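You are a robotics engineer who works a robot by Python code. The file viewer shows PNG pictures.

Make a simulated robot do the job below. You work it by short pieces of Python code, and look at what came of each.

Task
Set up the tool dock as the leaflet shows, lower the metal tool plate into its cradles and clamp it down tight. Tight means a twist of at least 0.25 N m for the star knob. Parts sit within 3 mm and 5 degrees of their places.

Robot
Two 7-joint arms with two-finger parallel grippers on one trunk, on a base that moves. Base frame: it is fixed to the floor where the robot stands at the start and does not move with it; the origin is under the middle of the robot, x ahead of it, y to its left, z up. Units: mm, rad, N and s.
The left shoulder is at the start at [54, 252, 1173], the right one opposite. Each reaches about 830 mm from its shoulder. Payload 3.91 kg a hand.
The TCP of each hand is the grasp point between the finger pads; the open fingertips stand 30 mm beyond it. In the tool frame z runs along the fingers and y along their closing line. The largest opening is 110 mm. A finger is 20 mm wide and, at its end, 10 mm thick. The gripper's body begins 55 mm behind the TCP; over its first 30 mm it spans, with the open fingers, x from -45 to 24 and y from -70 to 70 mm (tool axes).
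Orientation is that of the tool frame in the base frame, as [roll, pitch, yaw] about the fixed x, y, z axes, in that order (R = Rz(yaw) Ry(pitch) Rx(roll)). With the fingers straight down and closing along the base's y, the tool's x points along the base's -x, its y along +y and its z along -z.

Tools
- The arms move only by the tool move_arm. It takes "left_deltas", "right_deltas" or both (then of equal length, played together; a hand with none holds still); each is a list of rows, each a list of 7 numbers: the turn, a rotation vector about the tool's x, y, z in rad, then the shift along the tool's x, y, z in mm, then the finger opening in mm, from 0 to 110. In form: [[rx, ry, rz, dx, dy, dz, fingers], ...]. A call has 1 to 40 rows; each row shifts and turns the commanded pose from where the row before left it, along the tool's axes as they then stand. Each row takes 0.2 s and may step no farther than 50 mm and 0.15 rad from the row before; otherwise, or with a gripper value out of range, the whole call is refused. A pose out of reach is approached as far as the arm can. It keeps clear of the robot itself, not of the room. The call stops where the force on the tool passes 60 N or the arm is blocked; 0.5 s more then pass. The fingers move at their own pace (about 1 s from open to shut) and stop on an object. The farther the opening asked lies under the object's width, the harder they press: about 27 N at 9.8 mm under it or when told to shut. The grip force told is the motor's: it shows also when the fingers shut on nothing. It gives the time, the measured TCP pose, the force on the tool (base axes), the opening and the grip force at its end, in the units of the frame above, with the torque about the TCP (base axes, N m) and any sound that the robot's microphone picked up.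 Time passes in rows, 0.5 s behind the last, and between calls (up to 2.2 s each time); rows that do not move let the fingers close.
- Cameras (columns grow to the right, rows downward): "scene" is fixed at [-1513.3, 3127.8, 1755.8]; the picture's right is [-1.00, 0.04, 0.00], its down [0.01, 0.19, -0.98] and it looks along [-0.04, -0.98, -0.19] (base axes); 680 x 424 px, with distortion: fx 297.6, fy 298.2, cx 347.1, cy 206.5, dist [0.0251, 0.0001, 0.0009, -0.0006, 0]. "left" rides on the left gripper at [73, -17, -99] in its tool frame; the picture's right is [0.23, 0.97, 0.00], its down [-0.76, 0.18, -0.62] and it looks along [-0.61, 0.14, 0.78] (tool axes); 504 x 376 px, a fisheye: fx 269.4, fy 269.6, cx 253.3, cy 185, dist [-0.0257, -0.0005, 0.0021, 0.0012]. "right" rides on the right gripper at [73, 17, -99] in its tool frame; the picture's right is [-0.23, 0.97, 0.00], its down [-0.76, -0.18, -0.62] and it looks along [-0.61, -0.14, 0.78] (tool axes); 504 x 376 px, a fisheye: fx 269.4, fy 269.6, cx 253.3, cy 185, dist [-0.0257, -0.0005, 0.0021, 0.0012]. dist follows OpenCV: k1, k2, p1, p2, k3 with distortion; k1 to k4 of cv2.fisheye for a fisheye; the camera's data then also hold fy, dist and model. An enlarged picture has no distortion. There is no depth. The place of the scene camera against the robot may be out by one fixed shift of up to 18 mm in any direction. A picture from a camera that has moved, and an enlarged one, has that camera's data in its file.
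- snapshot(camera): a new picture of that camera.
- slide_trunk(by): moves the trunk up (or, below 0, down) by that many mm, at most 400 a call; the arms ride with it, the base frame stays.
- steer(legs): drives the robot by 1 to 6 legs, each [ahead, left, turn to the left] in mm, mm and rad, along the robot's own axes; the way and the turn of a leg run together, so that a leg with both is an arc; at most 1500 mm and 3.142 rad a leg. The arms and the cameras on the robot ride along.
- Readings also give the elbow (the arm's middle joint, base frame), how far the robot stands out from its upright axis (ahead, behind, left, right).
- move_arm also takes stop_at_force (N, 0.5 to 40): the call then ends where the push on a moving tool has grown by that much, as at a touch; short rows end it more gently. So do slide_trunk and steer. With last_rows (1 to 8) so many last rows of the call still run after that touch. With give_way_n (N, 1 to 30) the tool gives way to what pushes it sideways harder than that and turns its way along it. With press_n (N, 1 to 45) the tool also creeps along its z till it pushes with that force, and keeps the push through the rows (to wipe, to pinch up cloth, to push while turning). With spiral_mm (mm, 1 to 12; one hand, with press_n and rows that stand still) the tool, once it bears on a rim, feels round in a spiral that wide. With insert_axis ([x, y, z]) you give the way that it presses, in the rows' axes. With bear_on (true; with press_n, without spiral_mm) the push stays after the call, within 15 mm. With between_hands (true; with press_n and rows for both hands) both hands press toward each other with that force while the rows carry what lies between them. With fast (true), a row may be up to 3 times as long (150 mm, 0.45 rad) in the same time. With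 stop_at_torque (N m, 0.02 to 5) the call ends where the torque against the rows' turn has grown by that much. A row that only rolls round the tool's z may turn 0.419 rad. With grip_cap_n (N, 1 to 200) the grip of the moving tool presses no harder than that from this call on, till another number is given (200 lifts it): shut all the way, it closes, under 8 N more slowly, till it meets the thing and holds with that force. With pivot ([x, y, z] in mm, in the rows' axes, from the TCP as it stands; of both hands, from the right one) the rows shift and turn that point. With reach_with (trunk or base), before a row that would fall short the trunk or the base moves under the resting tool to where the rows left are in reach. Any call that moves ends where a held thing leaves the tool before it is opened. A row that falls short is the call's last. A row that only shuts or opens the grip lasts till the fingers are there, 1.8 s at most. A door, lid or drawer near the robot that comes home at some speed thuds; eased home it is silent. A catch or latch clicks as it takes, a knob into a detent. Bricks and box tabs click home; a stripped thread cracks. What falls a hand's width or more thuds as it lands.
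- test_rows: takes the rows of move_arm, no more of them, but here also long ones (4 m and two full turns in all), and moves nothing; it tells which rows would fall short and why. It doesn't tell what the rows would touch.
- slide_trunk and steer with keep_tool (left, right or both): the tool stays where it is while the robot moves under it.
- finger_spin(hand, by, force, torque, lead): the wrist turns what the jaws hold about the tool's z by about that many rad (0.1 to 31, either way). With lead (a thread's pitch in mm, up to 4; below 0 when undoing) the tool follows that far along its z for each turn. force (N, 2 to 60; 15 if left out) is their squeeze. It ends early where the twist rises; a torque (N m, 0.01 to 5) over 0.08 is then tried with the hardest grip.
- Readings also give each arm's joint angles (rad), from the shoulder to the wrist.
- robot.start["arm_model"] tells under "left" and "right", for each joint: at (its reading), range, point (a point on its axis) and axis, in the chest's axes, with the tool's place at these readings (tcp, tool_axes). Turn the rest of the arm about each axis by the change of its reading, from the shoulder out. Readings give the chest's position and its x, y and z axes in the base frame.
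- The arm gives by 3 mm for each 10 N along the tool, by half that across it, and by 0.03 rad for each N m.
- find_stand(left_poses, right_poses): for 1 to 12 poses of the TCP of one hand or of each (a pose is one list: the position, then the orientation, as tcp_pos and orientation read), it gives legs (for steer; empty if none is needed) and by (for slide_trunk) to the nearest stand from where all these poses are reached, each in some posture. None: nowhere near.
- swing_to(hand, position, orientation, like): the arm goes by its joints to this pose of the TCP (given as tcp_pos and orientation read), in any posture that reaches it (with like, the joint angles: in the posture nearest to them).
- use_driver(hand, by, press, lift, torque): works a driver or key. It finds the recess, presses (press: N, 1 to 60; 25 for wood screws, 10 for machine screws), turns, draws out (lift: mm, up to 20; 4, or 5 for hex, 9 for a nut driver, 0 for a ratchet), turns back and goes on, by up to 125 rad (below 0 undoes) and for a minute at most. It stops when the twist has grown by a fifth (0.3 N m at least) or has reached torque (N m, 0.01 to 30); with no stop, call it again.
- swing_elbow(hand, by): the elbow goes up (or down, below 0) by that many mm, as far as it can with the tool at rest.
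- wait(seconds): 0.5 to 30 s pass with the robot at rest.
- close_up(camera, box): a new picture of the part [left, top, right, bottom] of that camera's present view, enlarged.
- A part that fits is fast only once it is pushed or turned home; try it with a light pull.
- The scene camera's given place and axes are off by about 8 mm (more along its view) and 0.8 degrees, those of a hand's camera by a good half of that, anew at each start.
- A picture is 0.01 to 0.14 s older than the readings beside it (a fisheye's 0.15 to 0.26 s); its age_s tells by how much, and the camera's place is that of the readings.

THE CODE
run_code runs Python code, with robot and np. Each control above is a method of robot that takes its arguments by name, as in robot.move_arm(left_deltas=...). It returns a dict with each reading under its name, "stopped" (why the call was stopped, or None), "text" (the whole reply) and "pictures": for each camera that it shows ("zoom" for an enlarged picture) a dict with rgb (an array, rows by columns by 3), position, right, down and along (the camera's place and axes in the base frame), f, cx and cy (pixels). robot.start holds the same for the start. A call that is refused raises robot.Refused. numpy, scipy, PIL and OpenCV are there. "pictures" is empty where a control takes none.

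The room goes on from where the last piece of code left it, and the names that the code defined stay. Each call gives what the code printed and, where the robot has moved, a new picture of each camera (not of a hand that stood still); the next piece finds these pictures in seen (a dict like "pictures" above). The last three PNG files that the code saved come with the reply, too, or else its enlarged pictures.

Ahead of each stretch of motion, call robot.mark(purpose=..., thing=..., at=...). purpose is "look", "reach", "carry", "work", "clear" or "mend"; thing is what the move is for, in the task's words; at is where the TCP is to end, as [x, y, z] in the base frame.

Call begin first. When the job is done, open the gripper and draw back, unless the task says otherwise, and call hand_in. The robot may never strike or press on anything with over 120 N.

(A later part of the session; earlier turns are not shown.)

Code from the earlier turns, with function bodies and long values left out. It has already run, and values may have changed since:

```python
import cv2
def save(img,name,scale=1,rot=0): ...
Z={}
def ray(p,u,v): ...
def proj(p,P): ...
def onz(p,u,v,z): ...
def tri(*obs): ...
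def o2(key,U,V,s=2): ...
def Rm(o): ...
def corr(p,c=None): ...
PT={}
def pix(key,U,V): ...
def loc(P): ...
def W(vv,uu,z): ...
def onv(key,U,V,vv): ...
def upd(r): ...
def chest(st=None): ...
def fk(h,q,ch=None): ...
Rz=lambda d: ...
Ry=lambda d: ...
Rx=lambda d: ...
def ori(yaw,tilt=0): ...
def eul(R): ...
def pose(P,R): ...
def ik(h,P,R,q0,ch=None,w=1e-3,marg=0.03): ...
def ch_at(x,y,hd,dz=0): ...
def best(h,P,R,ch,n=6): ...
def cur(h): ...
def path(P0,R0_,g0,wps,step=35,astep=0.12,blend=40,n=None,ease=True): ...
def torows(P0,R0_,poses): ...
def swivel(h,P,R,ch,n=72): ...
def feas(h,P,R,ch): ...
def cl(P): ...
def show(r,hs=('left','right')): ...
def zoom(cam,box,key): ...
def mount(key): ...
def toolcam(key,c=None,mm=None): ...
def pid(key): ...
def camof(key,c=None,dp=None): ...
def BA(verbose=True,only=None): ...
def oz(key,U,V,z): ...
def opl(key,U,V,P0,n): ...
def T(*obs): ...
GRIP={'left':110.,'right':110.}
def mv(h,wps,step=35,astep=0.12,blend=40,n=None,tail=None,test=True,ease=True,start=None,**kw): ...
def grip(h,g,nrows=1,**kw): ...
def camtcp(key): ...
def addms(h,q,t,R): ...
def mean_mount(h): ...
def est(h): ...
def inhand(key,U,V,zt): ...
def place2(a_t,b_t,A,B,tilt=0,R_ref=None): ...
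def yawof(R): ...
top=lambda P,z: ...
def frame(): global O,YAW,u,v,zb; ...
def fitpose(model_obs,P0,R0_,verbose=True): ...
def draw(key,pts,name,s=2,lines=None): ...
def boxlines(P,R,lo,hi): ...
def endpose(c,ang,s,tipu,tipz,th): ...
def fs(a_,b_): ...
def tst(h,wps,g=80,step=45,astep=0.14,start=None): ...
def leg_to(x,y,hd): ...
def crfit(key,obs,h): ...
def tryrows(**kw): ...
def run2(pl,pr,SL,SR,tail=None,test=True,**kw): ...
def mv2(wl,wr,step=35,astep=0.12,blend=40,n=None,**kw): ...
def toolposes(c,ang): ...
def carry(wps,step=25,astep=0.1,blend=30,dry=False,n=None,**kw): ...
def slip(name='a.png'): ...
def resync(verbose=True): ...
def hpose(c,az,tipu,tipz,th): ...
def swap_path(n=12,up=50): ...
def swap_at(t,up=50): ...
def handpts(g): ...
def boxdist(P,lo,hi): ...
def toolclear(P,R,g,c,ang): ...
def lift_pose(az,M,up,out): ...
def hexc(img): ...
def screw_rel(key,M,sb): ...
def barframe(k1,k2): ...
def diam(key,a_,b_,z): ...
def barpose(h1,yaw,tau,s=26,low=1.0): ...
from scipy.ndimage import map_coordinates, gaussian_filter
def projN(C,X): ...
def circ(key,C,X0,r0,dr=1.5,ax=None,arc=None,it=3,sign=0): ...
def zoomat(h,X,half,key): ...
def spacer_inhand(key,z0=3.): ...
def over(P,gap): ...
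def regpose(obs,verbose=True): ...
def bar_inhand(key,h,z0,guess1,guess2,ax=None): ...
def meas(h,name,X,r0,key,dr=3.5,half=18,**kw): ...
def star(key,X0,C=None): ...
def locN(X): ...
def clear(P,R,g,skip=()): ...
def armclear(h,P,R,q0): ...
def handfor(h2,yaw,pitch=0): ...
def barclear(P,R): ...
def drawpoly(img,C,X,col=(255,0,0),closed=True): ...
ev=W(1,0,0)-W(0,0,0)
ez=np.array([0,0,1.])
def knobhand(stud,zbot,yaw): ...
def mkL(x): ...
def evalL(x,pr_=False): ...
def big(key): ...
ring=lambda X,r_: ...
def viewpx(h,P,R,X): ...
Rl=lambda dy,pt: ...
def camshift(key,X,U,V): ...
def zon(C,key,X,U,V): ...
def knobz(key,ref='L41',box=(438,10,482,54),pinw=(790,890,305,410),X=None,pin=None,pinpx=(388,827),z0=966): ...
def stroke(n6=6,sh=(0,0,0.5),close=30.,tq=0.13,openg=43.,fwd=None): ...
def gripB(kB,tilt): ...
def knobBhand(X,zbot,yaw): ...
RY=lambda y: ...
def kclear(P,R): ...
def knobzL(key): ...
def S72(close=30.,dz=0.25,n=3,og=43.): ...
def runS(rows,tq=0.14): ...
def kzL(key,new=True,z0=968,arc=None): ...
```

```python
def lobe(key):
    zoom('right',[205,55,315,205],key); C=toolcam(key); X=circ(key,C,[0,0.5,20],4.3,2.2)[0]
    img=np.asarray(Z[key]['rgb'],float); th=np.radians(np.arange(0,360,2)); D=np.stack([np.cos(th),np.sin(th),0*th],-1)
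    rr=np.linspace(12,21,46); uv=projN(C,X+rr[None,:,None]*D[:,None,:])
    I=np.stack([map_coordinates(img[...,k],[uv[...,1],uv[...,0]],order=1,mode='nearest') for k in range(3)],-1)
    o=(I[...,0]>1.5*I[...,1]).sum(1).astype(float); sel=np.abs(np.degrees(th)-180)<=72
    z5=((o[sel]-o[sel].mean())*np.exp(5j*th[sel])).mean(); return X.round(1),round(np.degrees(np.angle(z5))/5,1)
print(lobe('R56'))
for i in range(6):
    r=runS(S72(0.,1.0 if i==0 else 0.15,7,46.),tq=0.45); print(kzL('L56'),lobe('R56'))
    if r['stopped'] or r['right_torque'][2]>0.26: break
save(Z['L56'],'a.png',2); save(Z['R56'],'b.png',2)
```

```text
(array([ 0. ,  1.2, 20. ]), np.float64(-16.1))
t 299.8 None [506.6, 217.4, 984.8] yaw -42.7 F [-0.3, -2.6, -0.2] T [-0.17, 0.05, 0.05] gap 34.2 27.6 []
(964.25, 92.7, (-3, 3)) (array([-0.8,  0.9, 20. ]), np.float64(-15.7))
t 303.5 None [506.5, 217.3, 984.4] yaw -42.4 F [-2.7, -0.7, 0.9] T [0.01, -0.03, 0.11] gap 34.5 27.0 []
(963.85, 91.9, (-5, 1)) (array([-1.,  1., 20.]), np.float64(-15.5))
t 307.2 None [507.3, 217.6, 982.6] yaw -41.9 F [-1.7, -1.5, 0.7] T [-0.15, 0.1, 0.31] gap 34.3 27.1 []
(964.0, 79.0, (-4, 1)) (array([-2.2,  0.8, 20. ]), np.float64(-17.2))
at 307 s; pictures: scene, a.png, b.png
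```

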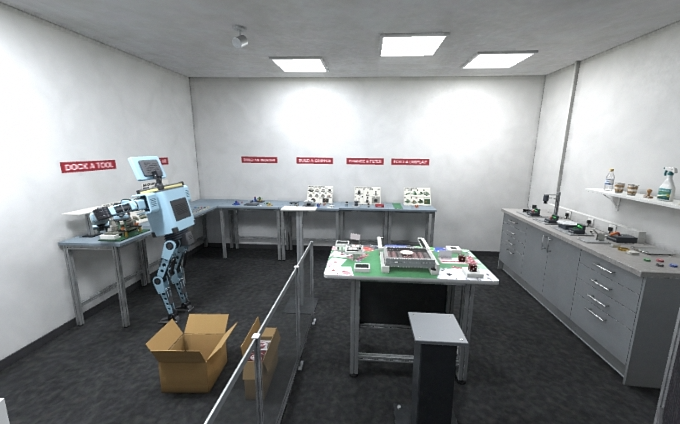

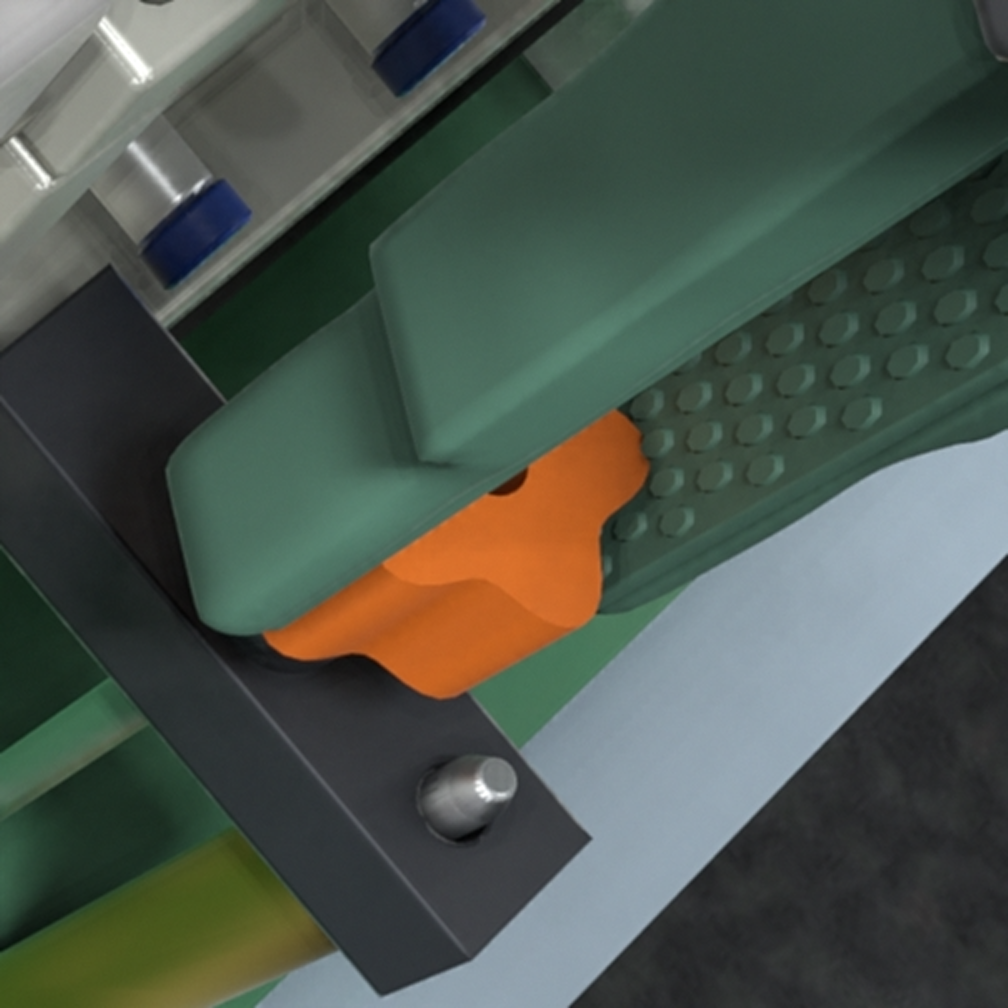

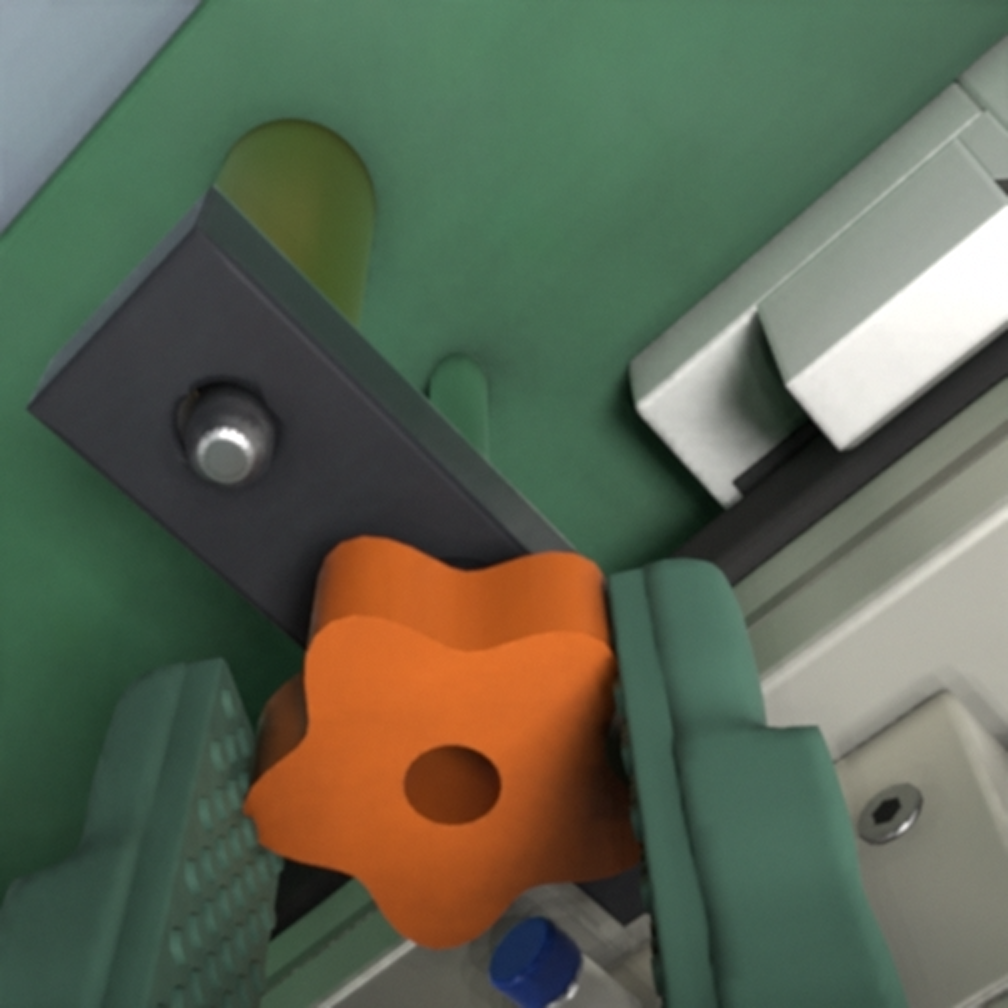

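```python
rows=S72(0.,0.,7,46.)[:6]+[[0,0,0.1,0,0,0,0.]]*6
r=runS(rows,tq=0.45); print(lobe('R57')); save(Z['R57'],'b.png',2)
zoom('left',[378,48,448,128],'L57'); save(Z['L57'],'a.png',2)
```

```text
t 310.6 None [506.7, 217.3, 985.3] yaw -3.5 F [-1.3, -2.0, 0.0] T [-0.01, 0.03, 0.47] gap 34.5 27.1 []
(array([-0.5,  1.2, 20. ]), np.float64(-17.5))
at 311 s; pictures: scene, right, b.png, a.png
```

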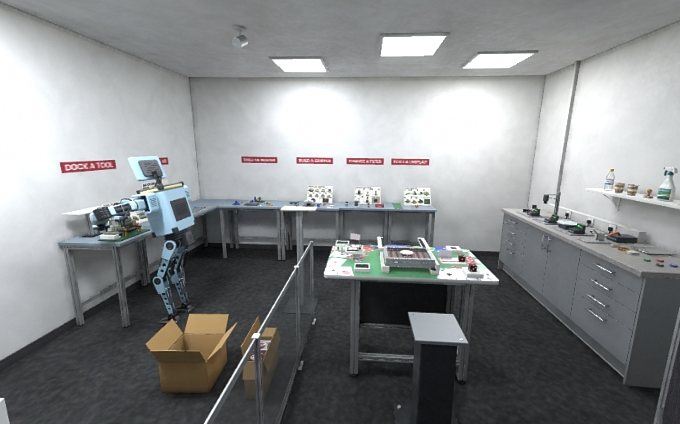

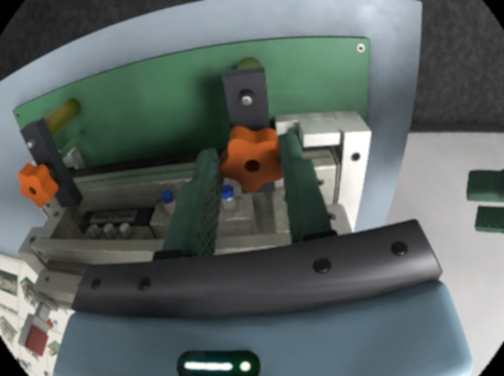

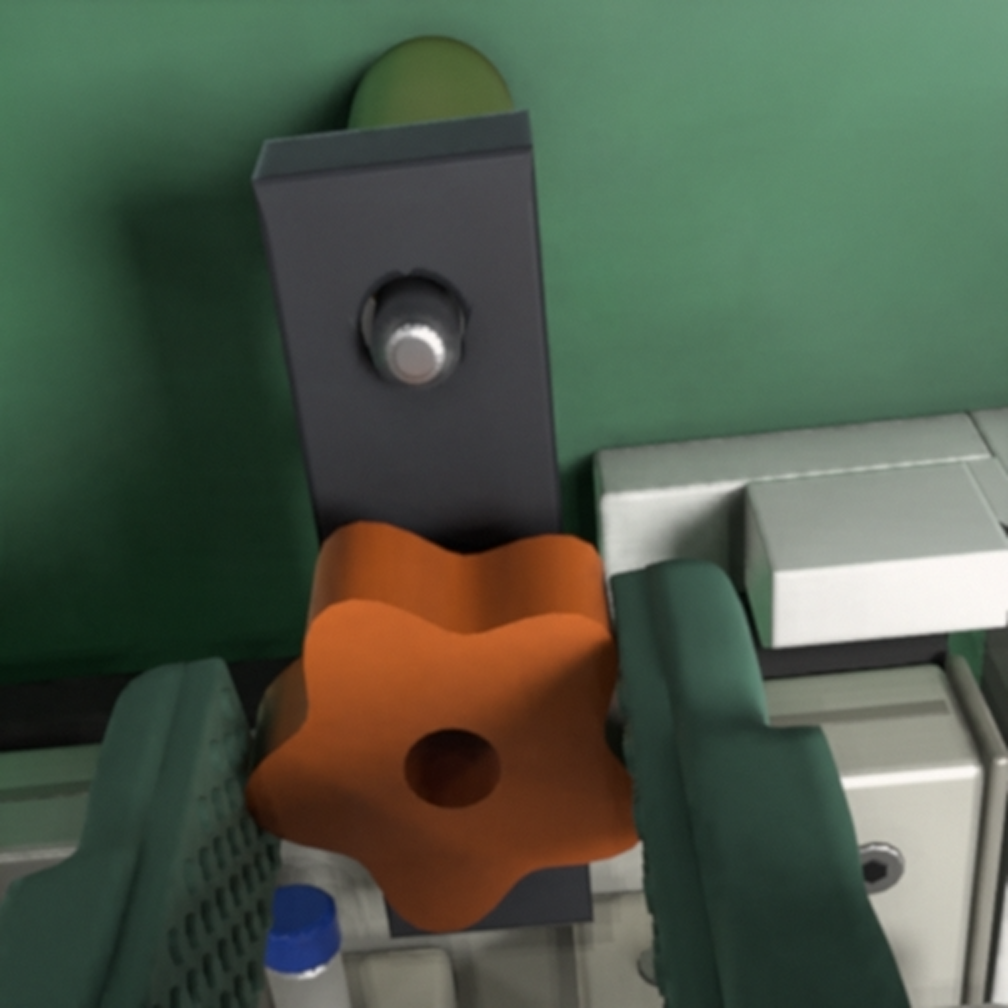

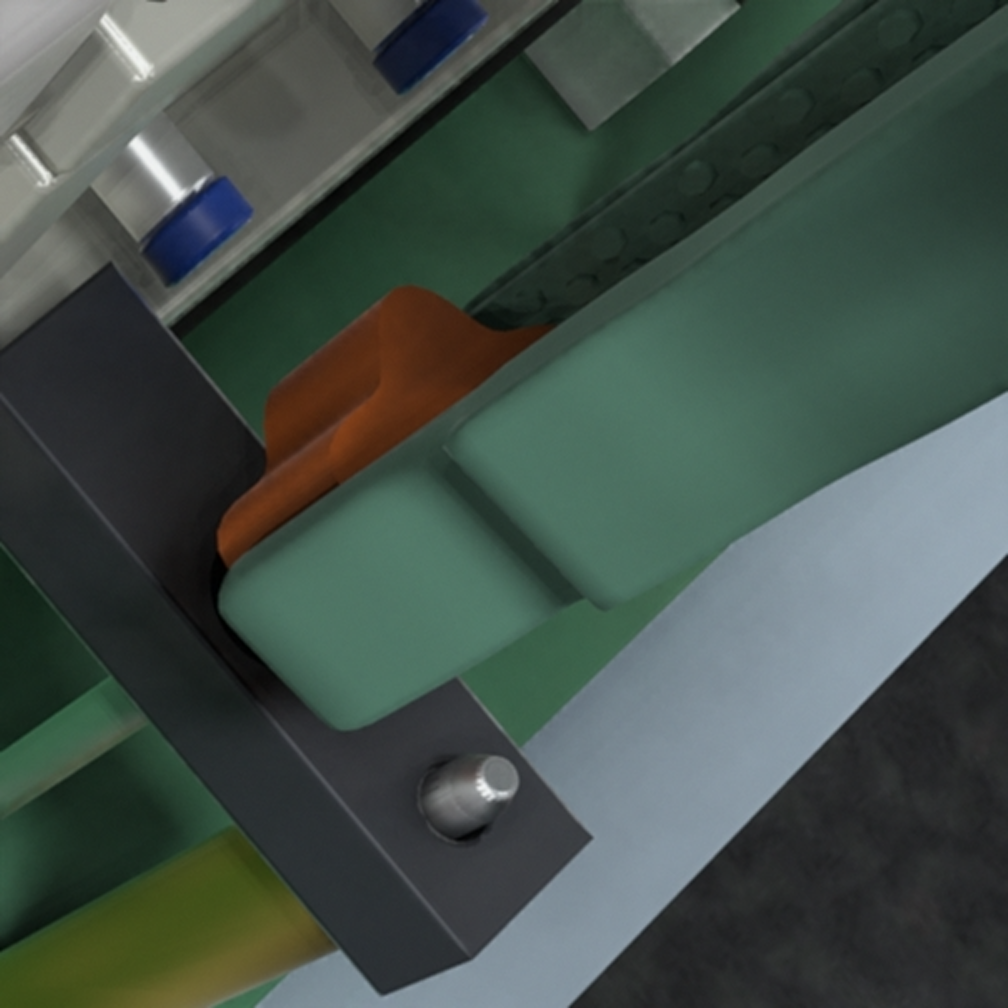

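```python
PR,RR=est('right'); Pe=W(-160,0,1085)
w=[(PR+40*ez-4*ev,RR,56),(Pe,RR,70)]
pp=path(PR,RR,50,w,35,0.12,30); print([clear(a,b,g) for a,b,g in pp])
rows=[[0.]*6+[50.]]+torows(PR,RR,pp)+[[0.]*6+[70.]]*2
if tryrows(right_deltas=rows):
    robot.mark(purpose='clear',thing='star knob',at=Pe.round().tolist())
    r=show(robot.move_arm(right_deltas=rows)); GRIP['right']=70
    zoom('left',[330,0,490,160],'L58'); save(Z['L58'],'a.png',2)
    p=robot.snapshot(camera='right')['pictures']['right']; save(p,'b.png',2,rot=2)
    zoom('scene',[85,205,155,250],'S58'); save(Z['S58'],'c.png',2)
```

```text
['pinsL17', 'tool32', 'tool54', 'pinsL71', 'pinsL88', 'knobR100', 'knobR104']
t=313.0 stopped=None
 left tcp [556.0, 395.3, 996.2] rpy0 [0.3, 47.6, 123.8] F [0.3, 0.0, 1.2] T [0.0, -0.01, 0.0] gap 40.4 grip 0.0
   q [1.637, 1.412, -1.789, 2.203, -1.745, 0.456, -0.094] elbow [283.1, 731.0, 1217.5]
 right tcp [419.7, 140.8, 1082.2] rpy0 [-0.1, 0.0, -4.4] F [-0.4, -0.3, 0.6] T [0.02, 0.0, 0.03] gap 69.4 grip 0.1
   q [1.747, 0.223, -1.408, 2.054, -1.546, 1.728, -1.349] elbow [433.3, -163.3, 1224.9]
 right joints allow a turn about the tool's z of: [4.363, -1.571]
 robot x, y, heading: [111.9, 170.3, -0.114]
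 chest position: [119.9, 171.9, 1241.5]
 chest axes: [[0.9677, -0.1111, -0.2264], [0.1141, 0.9935, 0.0], [0.2249, -0.0258, 0.974]]
 stops so far: 1
at 313 s; pictures: scene, right, a.png, b.png, c.png
```

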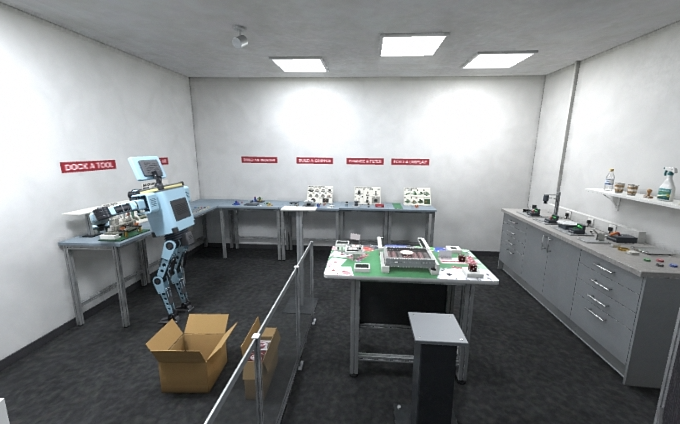

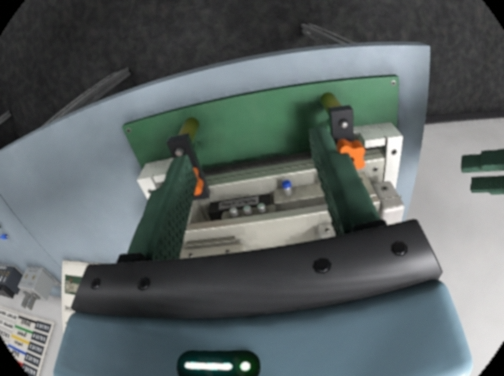

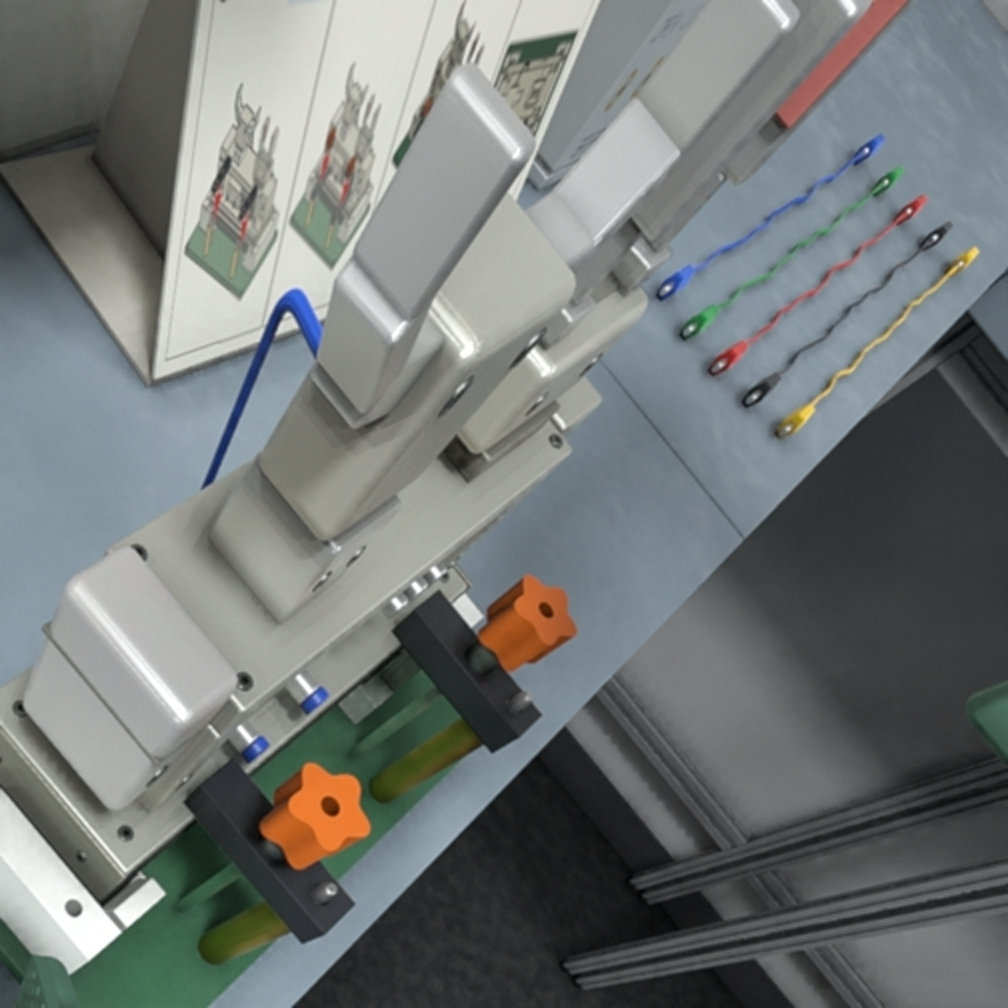

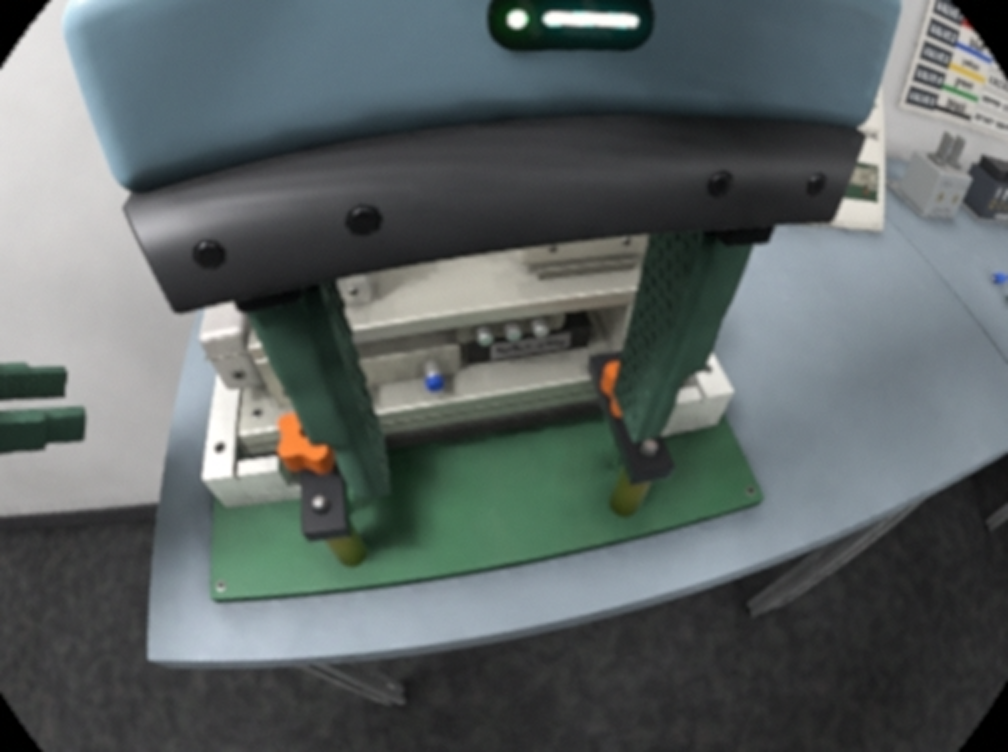

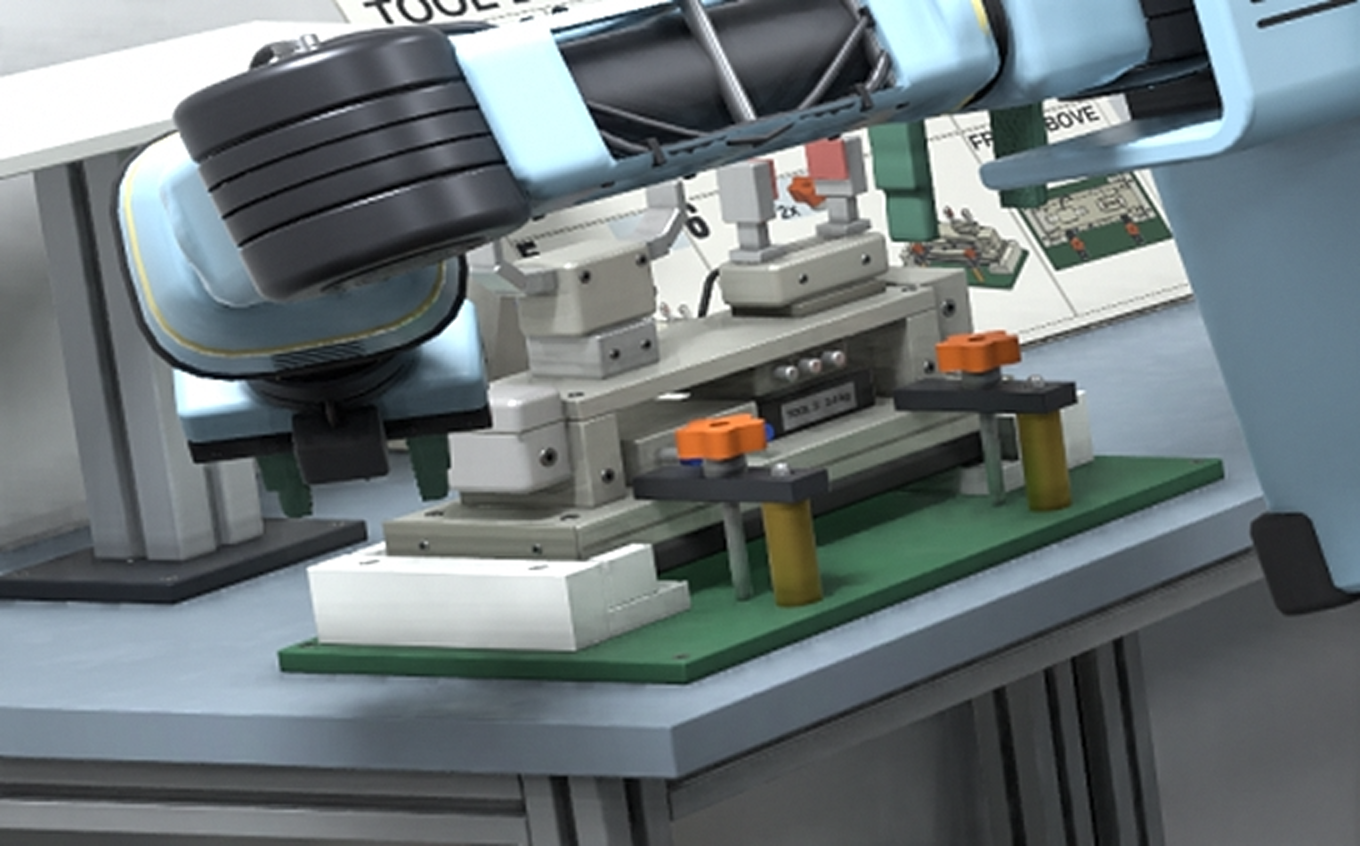

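```python
print('knob A',knobz('L59'),' knob B',kzL('L60'))
a=big('L48'); b=big('L59'); save(np.hstack([a[300:1008,0:650],b[300:1008,0:650]]),'a.png')
save(Z['R0_final'],'b.png',2); save(Z['R0_above'],'c.png',2)
```

```text
knob A ((np.float64(963.85), np.float64(2.5)), array([441., 538.]), np.int32(1859), (0, 0))  knob B (963.95, 117.4, (0, 0))
at 313 s; pictures: a.png, b.png, c.png
```

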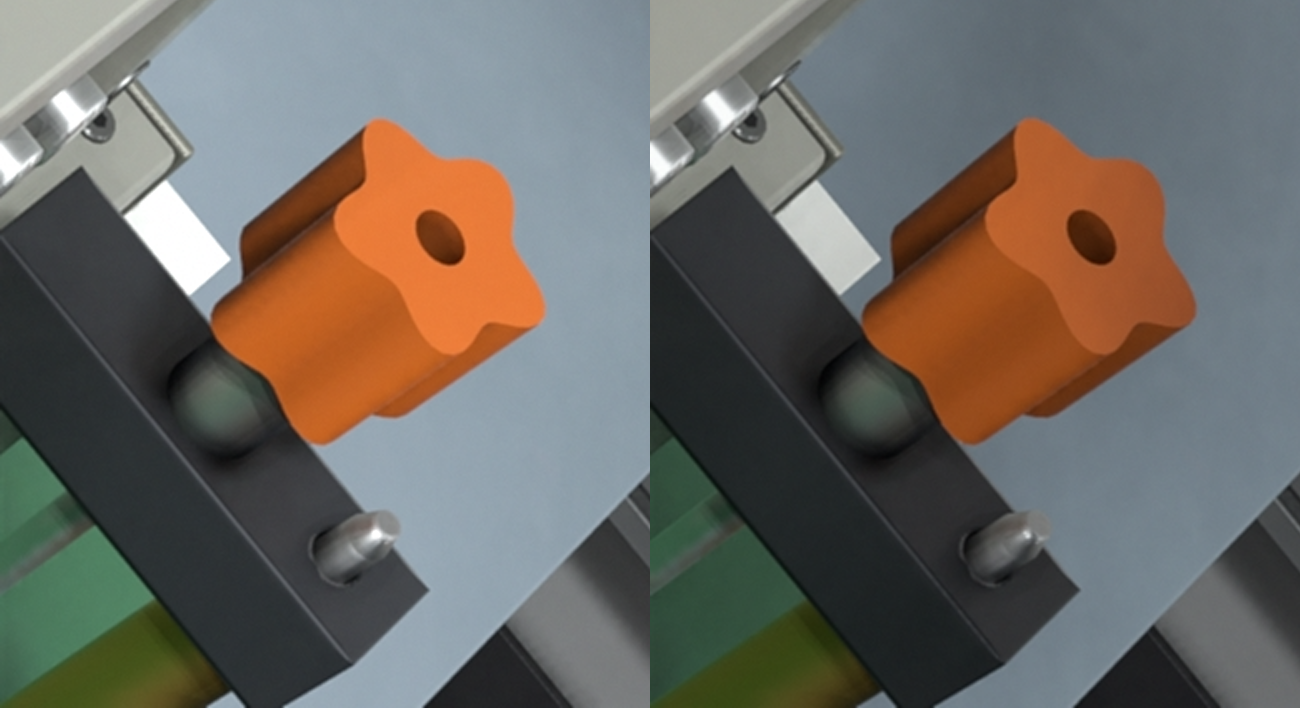

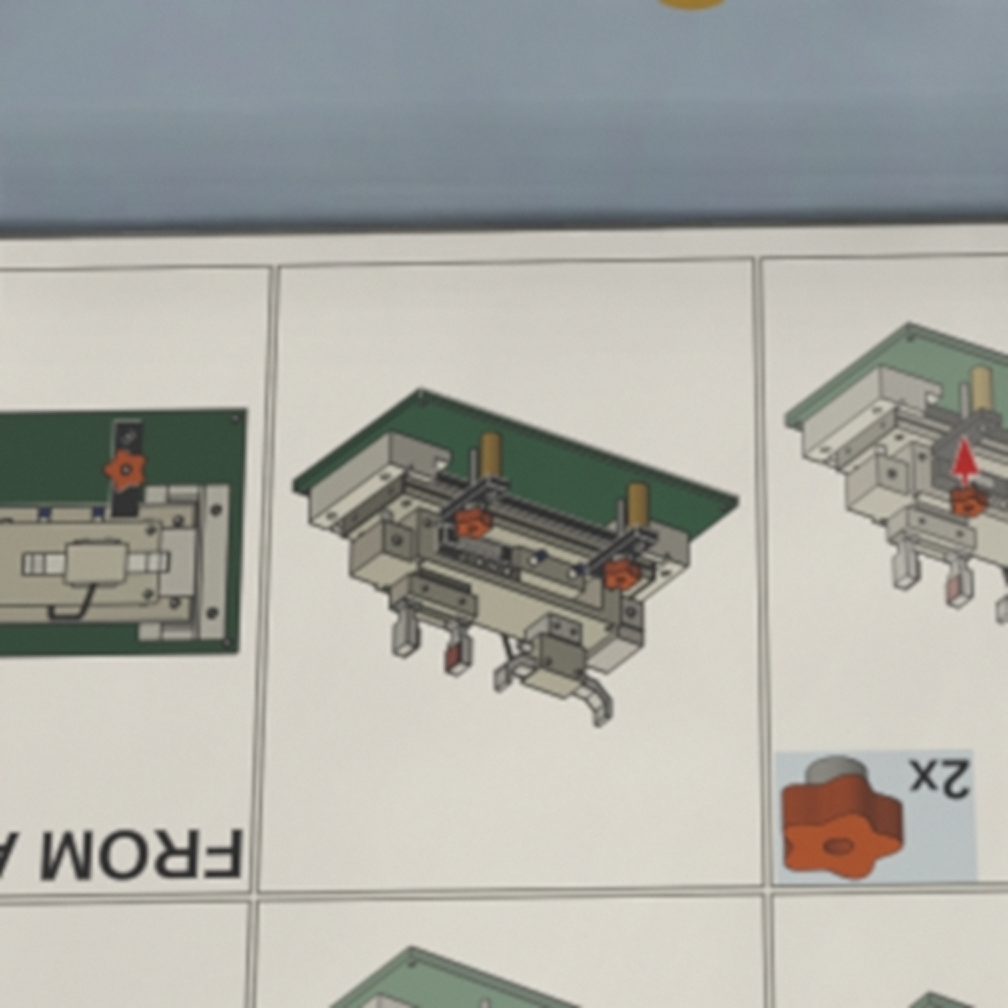

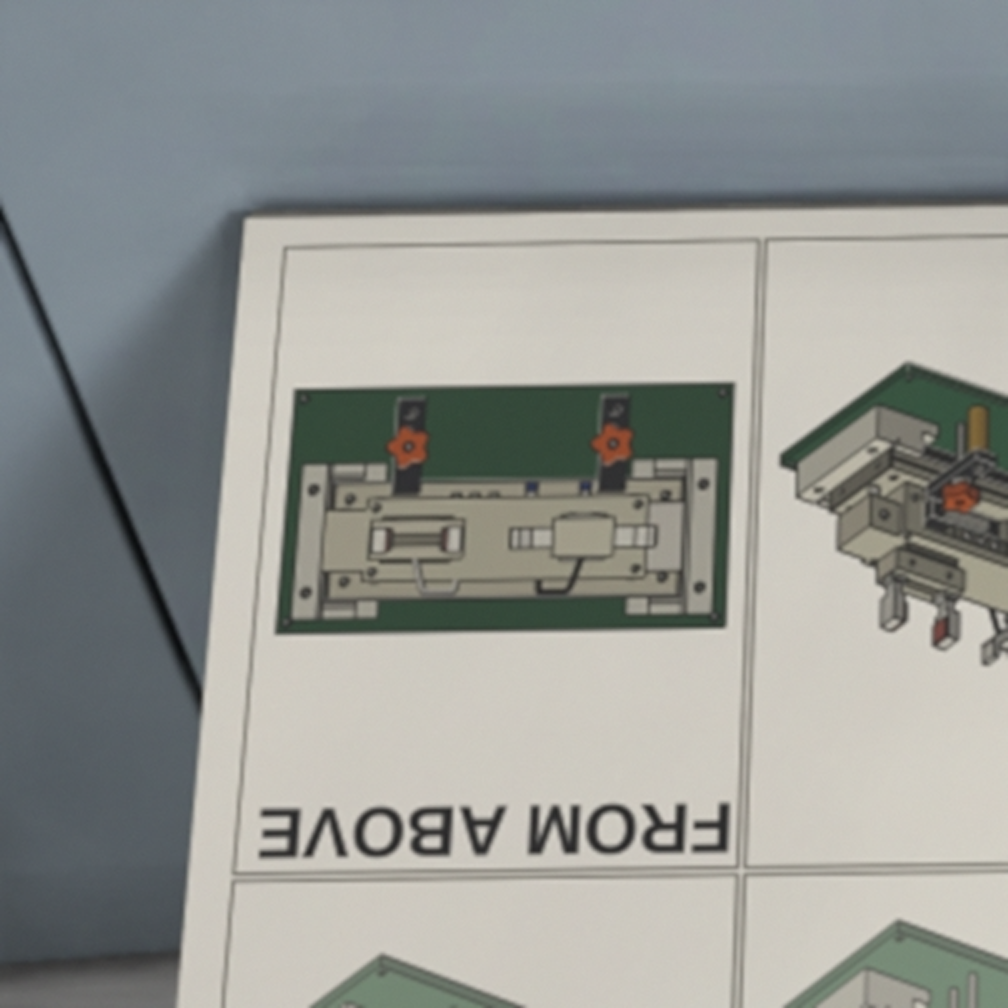

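Request:
hand_in()

```text
Handed in.
```

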